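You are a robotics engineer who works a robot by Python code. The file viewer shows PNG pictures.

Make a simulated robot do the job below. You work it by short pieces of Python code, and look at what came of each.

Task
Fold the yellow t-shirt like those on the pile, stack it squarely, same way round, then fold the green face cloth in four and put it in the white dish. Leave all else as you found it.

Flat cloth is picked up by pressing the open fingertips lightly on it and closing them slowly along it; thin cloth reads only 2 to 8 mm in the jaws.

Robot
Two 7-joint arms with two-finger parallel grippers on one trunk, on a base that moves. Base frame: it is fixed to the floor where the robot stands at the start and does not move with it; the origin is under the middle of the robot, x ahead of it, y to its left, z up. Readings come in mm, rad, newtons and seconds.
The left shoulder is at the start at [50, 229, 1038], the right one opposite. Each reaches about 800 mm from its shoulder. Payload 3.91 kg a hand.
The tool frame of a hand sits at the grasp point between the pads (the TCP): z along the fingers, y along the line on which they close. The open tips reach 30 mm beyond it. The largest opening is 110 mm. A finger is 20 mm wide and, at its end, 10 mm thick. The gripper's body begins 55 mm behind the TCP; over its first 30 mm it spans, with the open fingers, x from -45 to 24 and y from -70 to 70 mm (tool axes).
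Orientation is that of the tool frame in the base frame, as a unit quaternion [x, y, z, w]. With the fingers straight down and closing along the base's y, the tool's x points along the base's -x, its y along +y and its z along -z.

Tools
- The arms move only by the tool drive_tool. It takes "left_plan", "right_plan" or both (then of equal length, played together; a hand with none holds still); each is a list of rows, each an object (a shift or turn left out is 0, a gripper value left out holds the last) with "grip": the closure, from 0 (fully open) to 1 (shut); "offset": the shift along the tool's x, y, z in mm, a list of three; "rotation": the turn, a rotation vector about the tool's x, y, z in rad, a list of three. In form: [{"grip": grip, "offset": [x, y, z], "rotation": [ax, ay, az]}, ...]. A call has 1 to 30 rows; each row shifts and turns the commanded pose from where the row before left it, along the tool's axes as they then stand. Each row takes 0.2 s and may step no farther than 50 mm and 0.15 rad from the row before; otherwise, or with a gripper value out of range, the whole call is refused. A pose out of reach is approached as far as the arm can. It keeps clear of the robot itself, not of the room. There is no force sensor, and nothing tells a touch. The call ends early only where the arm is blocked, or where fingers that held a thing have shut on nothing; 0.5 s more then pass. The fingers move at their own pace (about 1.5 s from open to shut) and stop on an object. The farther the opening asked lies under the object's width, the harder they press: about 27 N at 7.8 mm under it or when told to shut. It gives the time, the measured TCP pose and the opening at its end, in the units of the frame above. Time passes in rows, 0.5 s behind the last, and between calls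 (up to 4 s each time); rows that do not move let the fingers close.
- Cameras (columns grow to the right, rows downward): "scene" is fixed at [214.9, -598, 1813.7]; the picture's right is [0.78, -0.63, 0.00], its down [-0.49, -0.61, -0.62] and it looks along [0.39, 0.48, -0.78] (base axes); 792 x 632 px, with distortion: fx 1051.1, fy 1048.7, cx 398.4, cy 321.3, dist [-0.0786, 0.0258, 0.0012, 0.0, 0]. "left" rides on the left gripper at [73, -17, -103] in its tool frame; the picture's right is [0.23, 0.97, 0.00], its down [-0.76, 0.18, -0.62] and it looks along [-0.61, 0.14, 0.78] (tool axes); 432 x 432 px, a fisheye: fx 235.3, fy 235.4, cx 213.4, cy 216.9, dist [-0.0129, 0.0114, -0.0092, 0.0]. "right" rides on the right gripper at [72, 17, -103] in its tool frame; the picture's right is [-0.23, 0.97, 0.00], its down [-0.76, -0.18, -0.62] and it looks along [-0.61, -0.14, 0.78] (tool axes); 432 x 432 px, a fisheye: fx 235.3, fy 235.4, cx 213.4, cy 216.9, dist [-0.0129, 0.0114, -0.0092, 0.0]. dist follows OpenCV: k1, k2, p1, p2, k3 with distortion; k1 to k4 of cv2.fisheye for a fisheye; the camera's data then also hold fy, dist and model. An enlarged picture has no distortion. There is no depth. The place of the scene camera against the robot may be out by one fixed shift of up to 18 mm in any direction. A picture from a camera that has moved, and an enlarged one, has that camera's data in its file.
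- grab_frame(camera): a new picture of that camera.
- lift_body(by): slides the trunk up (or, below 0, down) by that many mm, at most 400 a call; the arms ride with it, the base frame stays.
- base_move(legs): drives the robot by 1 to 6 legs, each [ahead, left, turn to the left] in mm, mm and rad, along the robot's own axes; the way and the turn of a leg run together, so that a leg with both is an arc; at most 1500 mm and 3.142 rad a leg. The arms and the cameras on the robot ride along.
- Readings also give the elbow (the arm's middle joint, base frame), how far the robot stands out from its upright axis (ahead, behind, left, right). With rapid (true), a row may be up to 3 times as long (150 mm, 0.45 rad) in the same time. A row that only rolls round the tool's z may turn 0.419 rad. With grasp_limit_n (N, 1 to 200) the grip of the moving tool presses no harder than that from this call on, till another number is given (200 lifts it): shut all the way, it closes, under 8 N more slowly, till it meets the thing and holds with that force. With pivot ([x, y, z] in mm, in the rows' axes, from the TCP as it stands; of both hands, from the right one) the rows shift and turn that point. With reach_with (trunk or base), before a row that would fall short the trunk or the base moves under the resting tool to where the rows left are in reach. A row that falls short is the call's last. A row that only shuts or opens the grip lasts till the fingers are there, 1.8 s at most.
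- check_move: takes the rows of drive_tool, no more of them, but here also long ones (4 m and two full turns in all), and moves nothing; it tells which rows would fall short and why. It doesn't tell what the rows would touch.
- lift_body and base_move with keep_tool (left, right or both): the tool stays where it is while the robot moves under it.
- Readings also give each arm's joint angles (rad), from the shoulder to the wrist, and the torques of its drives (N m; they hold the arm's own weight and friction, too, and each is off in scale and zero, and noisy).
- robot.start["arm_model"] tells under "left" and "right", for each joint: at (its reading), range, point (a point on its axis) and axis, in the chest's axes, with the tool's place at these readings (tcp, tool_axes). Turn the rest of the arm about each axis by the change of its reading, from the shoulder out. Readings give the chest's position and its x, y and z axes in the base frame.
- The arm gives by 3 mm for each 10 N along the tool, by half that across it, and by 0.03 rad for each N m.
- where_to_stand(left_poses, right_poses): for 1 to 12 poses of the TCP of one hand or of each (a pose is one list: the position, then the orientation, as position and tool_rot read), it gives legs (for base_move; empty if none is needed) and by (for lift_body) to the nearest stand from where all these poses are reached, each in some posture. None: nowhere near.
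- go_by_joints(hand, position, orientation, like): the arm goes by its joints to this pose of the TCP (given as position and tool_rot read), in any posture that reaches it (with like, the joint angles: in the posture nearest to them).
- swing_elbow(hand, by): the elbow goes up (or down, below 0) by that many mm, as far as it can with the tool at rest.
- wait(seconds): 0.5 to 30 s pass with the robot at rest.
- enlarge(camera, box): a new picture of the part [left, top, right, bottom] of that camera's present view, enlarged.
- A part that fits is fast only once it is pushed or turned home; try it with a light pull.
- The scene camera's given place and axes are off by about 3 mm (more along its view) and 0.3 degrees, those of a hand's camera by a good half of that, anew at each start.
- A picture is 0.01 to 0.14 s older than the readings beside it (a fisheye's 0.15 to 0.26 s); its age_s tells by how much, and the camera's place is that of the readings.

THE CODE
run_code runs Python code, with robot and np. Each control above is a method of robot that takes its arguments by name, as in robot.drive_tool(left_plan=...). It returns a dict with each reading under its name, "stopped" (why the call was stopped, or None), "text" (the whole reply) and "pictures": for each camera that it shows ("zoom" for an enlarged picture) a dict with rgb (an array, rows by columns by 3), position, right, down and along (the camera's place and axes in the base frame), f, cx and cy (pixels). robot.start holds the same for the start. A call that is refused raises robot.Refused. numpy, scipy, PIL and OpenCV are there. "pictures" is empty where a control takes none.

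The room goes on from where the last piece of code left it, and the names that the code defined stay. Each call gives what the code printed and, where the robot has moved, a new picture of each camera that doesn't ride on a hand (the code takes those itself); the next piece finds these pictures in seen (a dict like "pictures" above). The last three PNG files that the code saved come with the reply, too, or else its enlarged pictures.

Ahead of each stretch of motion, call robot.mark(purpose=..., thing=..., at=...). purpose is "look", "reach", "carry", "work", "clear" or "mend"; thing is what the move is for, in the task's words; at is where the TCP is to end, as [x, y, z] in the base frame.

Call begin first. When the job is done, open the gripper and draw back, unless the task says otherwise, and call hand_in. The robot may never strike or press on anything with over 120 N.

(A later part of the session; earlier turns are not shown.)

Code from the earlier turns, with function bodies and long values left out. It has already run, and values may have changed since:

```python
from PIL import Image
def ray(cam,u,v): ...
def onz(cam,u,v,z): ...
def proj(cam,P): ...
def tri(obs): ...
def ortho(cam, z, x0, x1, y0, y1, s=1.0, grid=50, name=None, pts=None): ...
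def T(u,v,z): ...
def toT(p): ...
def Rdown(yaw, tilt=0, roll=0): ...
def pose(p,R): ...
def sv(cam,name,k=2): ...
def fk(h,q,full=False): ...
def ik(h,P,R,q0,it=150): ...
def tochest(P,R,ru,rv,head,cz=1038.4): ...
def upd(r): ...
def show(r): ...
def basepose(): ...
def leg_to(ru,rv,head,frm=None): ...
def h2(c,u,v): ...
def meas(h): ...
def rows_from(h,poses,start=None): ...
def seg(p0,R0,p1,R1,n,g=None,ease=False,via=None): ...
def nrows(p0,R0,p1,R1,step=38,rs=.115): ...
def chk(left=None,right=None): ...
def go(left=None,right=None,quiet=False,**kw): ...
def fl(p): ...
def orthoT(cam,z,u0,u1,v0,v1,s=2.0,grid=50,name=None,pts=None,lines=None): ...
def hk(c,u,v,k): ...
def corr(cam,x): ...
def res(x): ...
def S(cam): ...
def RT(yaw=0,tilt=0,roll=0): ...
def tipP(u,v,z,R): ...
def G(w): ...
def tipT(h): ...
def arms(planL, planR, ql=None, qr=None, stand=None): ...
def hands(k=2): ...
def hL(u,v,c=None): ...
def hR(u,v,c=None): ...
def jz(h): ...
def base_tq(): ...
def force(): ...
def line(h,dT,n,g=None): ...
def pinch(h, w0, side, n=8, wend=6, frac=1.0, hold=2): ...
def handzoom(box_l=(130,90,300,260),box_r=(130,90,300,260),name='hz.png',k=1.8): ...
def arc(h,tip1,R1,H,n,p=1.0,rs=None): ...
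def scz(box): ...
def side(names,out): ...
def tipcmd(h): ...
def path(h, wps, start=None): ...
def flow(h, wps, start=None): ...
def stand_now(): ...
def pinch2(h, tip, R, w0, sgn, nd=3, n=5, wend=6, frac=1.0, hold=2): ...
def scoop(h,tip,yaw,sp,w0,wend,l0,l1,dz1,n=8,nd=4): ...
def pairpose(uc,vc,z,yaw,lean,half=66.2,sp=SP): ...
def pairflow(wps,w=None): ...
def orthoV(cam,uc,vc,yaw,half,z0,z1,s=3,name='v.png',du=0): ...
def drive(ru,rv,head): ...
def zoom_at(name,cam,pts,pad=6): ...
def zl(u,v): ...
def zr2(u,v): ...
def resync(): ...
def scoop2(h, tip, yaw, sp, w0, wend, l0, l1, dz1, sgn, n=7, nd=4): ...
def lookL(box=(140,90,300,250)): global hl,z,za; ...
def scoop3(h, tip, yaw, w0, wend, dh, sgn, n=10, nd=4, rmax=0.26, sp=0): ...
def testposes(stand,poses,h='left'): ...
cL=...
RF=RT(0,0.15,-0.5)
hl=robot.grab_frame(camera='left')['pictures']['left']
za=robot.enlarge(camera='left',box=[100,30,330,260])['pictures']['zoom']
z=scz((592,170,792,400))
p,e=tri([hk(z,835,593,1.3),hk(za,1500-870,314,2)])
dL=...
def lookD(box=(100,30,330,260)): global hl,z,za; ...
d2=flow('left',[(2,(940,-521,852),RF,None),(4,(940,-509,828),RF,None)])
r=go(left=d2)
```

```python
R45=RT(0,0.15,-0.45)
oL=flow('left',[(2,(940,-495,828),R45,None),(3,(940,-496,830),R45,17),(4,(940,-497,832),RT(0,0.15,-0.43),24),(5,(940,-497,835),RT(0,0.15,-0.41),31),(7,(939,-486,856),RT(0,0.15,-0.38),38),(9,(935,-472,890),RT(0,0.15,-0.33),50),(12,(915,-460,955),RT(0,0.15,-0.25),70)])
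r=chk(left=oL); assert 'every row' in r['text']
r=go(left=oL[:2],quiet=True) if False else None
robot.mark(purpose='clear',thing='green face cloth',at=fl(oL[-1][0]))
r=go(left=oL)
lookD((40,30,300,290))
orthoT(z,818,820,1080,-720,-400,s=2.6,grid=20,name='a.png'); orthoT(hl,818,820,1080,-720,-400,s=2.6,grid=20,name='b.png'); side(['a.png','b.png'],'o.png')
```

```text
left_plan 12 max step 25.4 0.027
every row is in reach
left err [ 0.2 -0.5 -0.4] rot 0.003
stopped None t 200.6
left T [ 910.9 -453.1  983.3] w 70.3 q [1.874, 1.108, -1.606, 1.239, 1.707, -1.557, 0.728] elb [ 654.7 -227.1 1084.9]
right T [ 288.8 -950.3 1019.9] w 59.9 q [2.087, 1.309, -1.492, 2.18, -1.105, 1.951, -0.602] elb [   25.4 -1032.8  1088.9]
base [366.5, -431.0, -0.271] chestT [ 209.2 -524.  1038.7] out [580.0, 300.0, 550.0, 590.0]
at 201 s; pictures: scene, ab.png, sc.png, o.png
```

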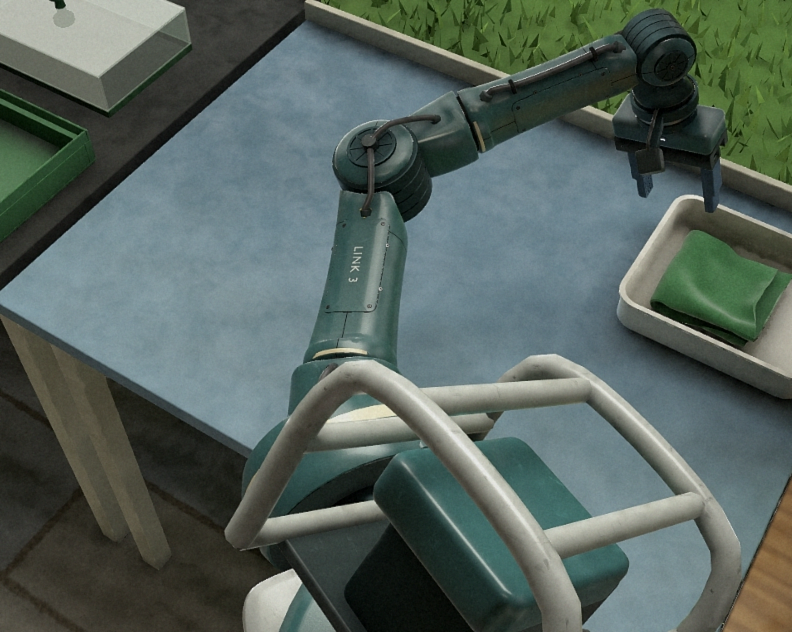

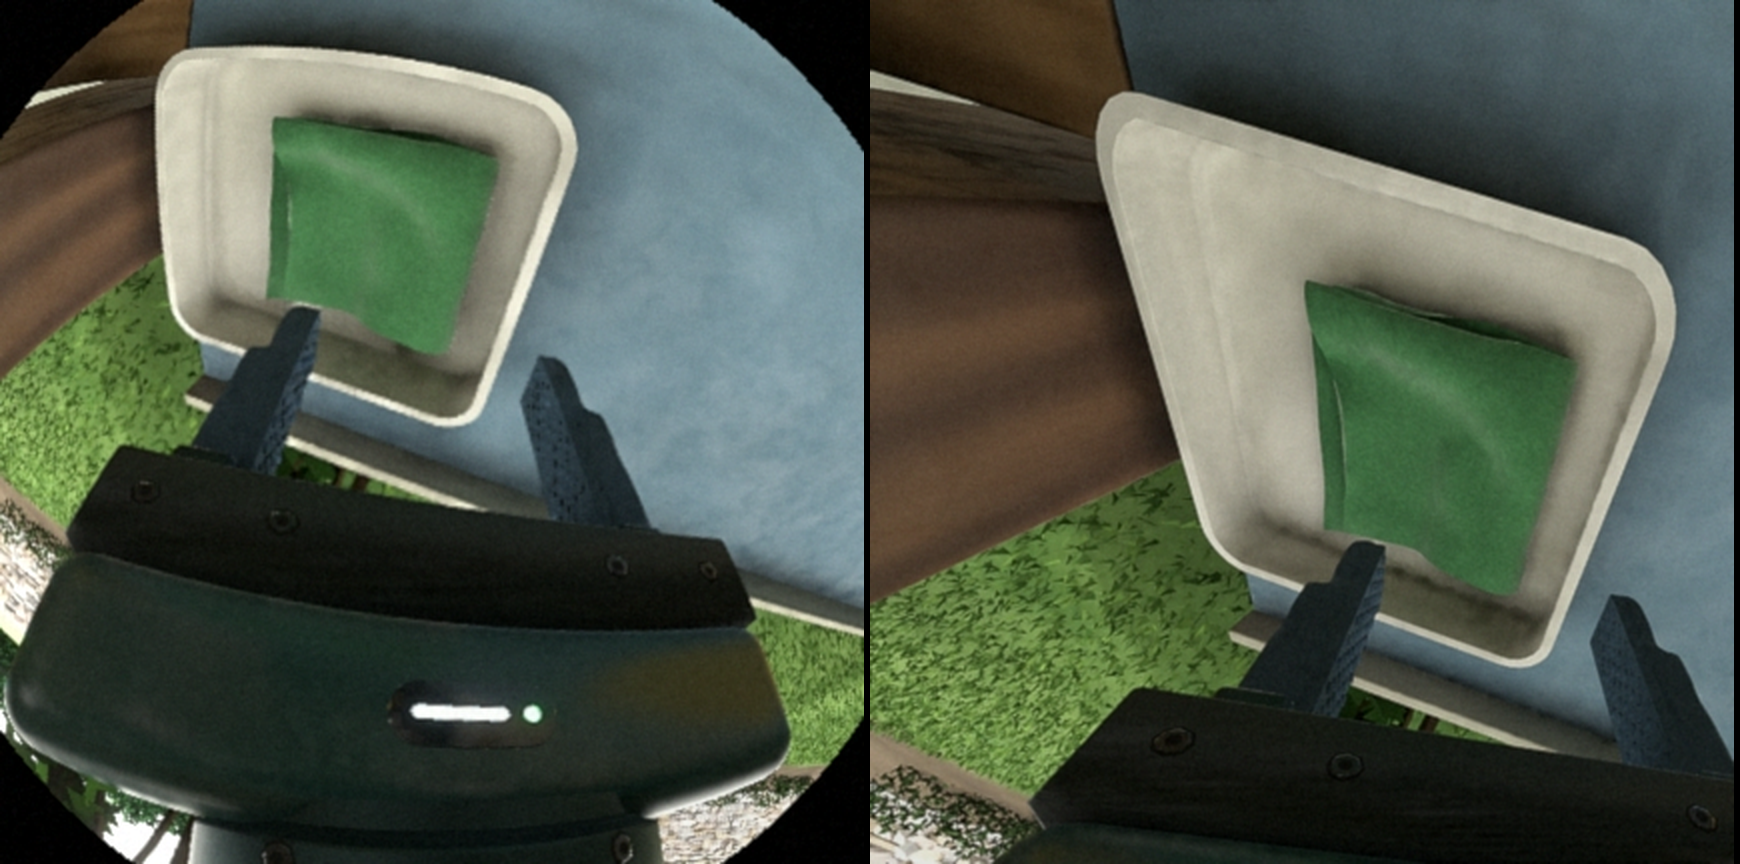

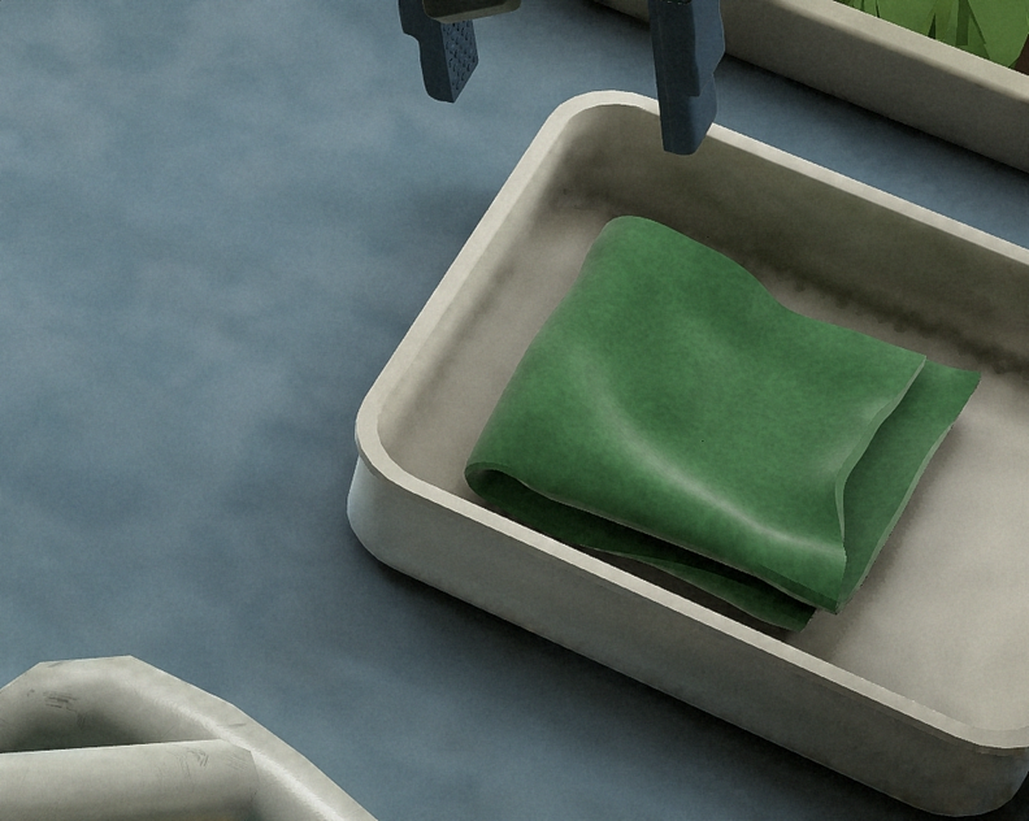

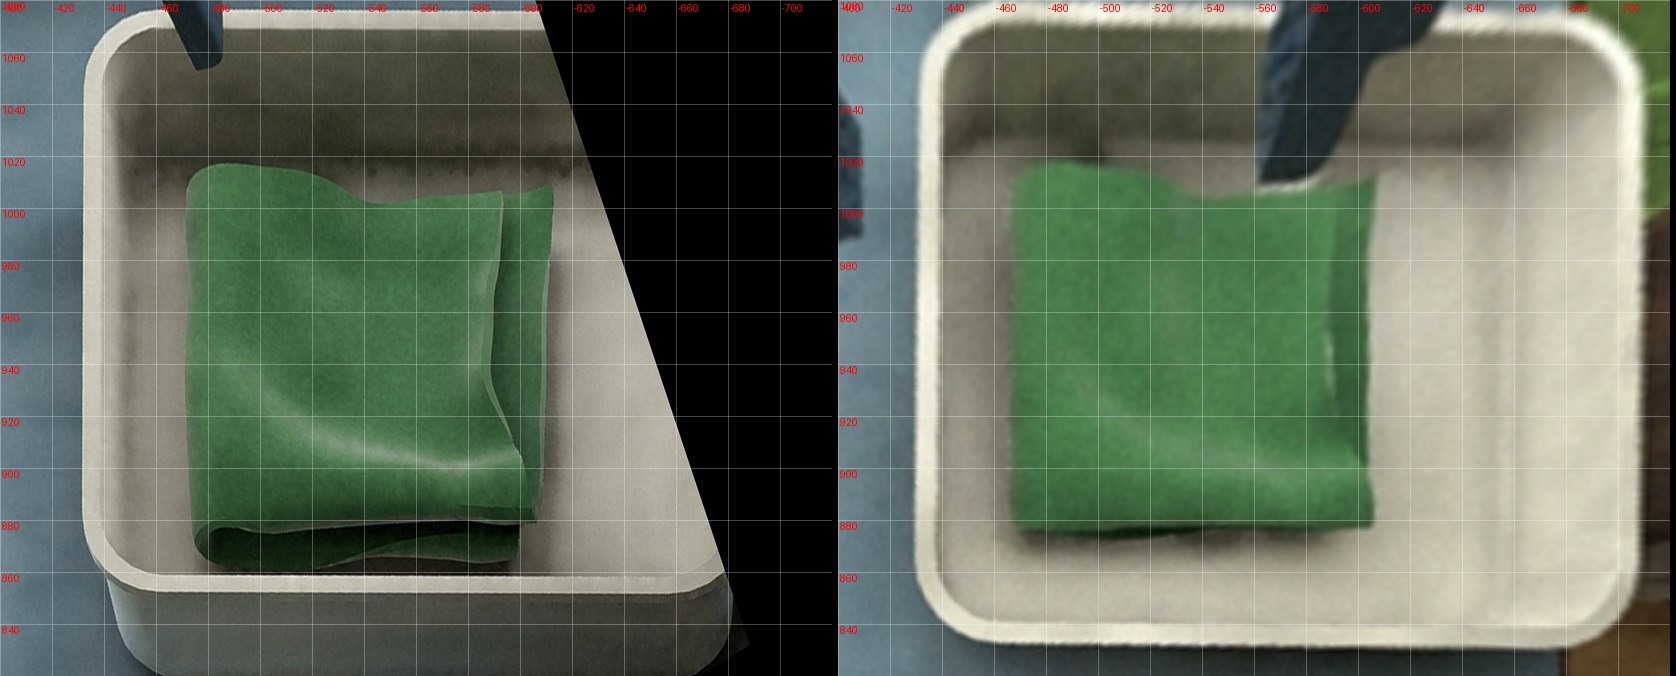

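```python
zb=robot.enlarge(camera='left',box=[120,45,265,190])['pictures']['zoom']
zc=scz((660,222,792,354))
sv(zb,'a.png',2.0); sv(zc,'b.png',1.37); side(['a.png','b.png'],'ab.png')
print(zb['rgb'].shape, zc['rgb'].shape)
for nm,A,B in (('third far',(978,374),(1325-870,527)),('top far',(924,356),(1345-870,528)),('top nearR',(838,612),(1306-870,282)),('fold near',(467,470),(1578-870,362))):
    p,e=tri([hk(z,*A,1.3),hk(za,*B,2)]); print(nm,toT(p).round(1),e)
```

```text
(432, 432, 3) (632, 792, 3)
third far [1017.1 -611.1  808.7] [0.1, 0.1]
top far [1008.3 -592.1  815.1] [0.4, 0.4]
top nearR [ 878.9 -605.7  818. ] [1.4, 1.4]
fold near [ 880.6 -471.   805.7] [2.9, 2.9]
at 201 s; pictures: ab.png
```

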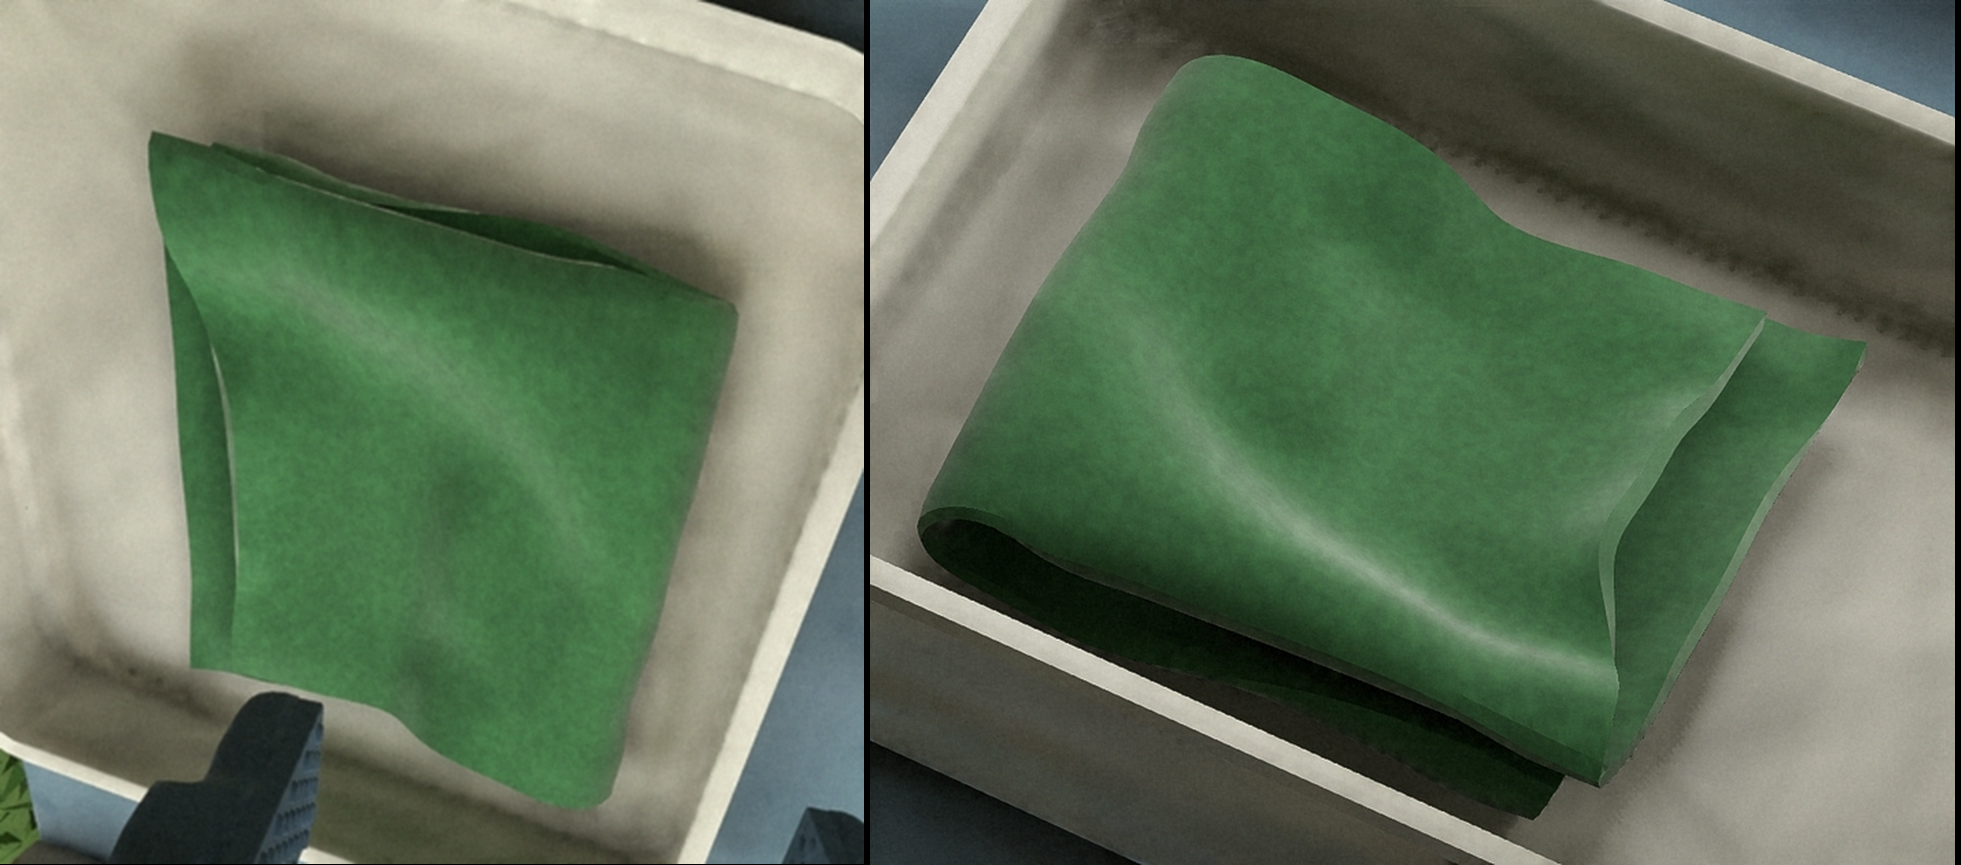

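```python
def edges(cam,zz,us):
    g=orthoT(cam,zz,860,1030,-640,-440,s=5).astype(int)
    m=(g[...,1]-g[...,0]>12)
    out=[]
    for u in us:
        row=m[int((1030-u)*5)]; idx=np.where(row)[0]
        out.append((-440-idx[0]/5,-440-idx[-1]/5) if len(idx) else (np.nan,np.nan))
    return np.array(out)
us=[900,920,940,960,980,995,1004]
print(toT(zb['position']).round(0))
for zz in (810,818,826):
    A=edges(zc,zz,us); B=edges(zb,zz,us)
    print(zz,'fold bias',(B[:,0]-A[:,0]).round(1),'free edge',(B[:,1]-A[:,1]).round(1))
```

```text
[ 824. -444. 1075.]
810 fold bias [5.2 4.4 3.8 4.2 4.4 4.4 4.4] free edge [-1.   0.6  1.   1.2  2.2  2.2  1.8]
818 fold bias [7.2 6.6 5.8 6.8 6.4 6.4 6.6] free edge [5.6 6.2 6.  6.6 7.8 7.4 6.8]
826 fold bias [ 8.6  8.   8.4  9.   8.   8.6 10.2] free edge [ 10.8  11.8  11.2  12.2  13.4  12.6 -76.8]
at 201 s; pictures: none, as the robot has not moved
```

```python
bL=flow('left',[(3,(860,-455,985),RT(np.radians(-4),0.12,-0.17),90),(8,(700,-470,1010),RT(np.radians(-20),0.05,0),110)])
r=chk(left=bL); assert 'every row' in r['text']
robot.mark(purpose='clear',thing='green face cloth',at=fl(bL[-1][0]))
r=go(left=bL)
hl,hr=hands()
zc=scz((592,170,792,400)); sv(zc,'sc.png',1.0)
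s0=robot.start['pictures']['scene']['rgb']; s1=robot.grab_frame(camera='scene')['pictures']['scene']['rgb']
Image.fromarray(np.hstack([s0,s1])).save('cmp.png')
```

```text
left_plan 8 max step 39.3 0.064
every row is in reach
left err [ 0.3 -0.1 -0.3] rot 0.003
stopped None t 202.7
left T [ 698.9 -469.6 1039.7] w 109.9 q [2.11, 1.19, -1.566, 1.941, 1.913, -1.936, 1.068] elb [ 633.1 -197.5 1108.9]
right T [ 288.8 -950.4 1019.8] w 59.9 q [2.086, 1.311, -1.492, 2.182, -1.108, 1.95, -0.604] elb [   24.2 -1032.3  1090. ]
base [366.6, -431.0, -0.271] chestT [ 209.1 -523.8 1040. ] out [420.0, 300.0, 570.0, 590.0]
at 203 s; pictures: scene, hands.png, sc.png, cmp.png
```

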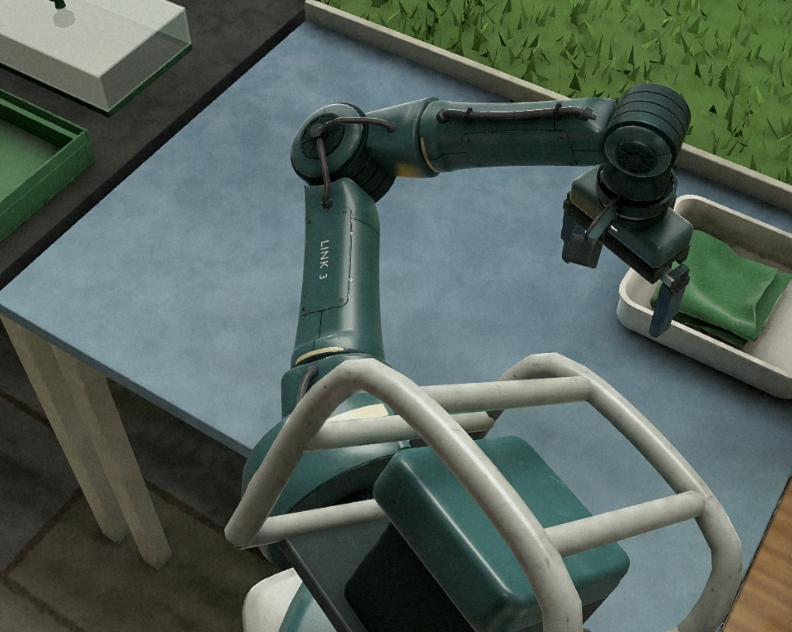

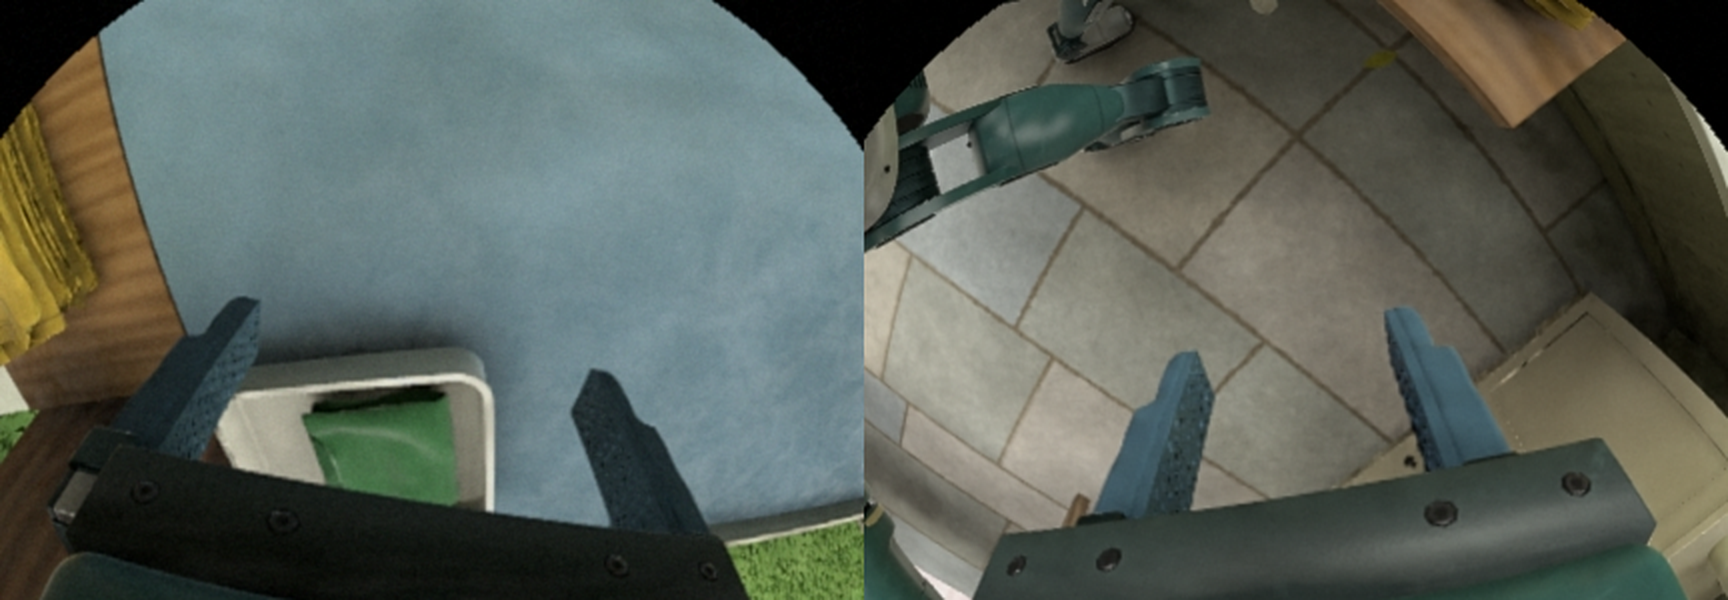

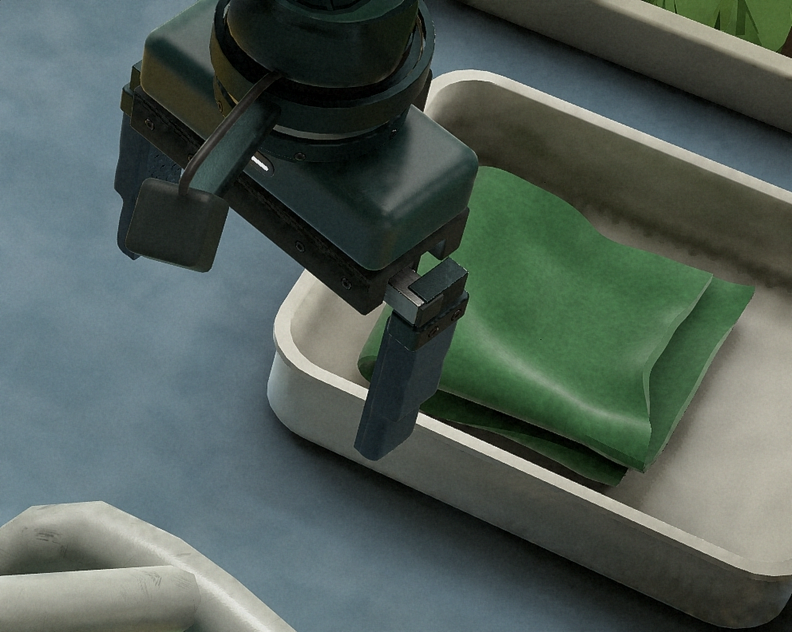

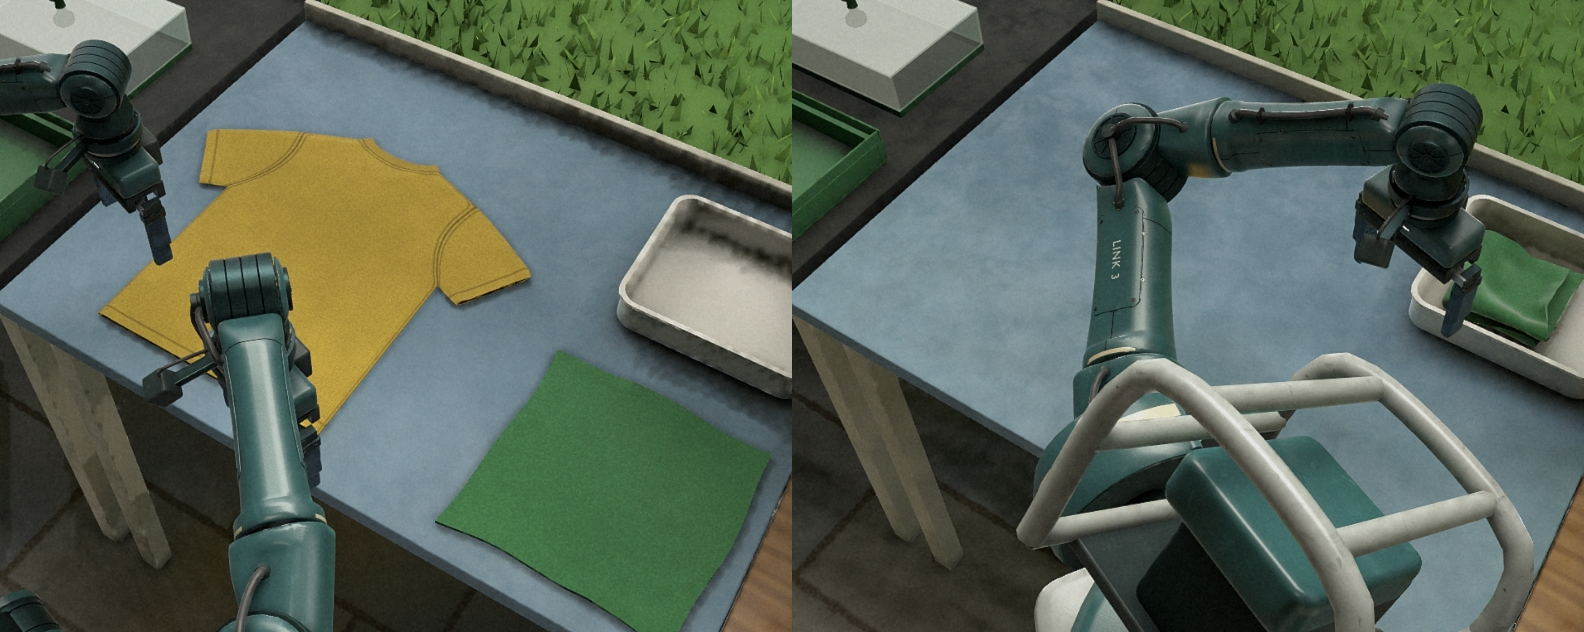

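```python
a=robot.enlarge(camera='right',box=[222,0,294,72])['pictures']['zoom']
b=robot.enlarge(camera='left',box=[0,50,140,190])['pictures']['zoom']
sv(a,'a.png',1.6); sv(b,'b.png',1.6); side(['a.png','b.png'],'fin.png')
print(toT(onz(hr,(1380-864)/2,60/2,0)).round(0))
```

```text
[ 589. -941.    0.]
at 203 s; pictures: fin.png
```

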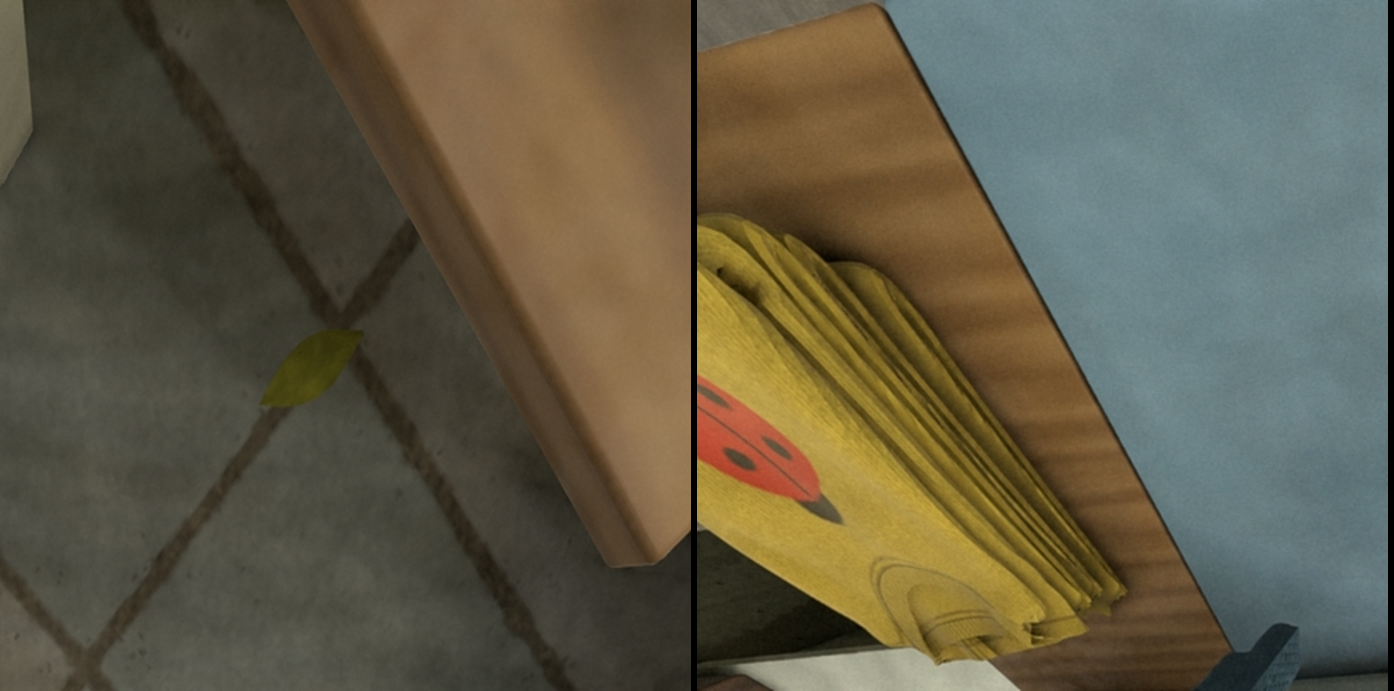

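Request:
hand_in()

```text
Handed in.
```

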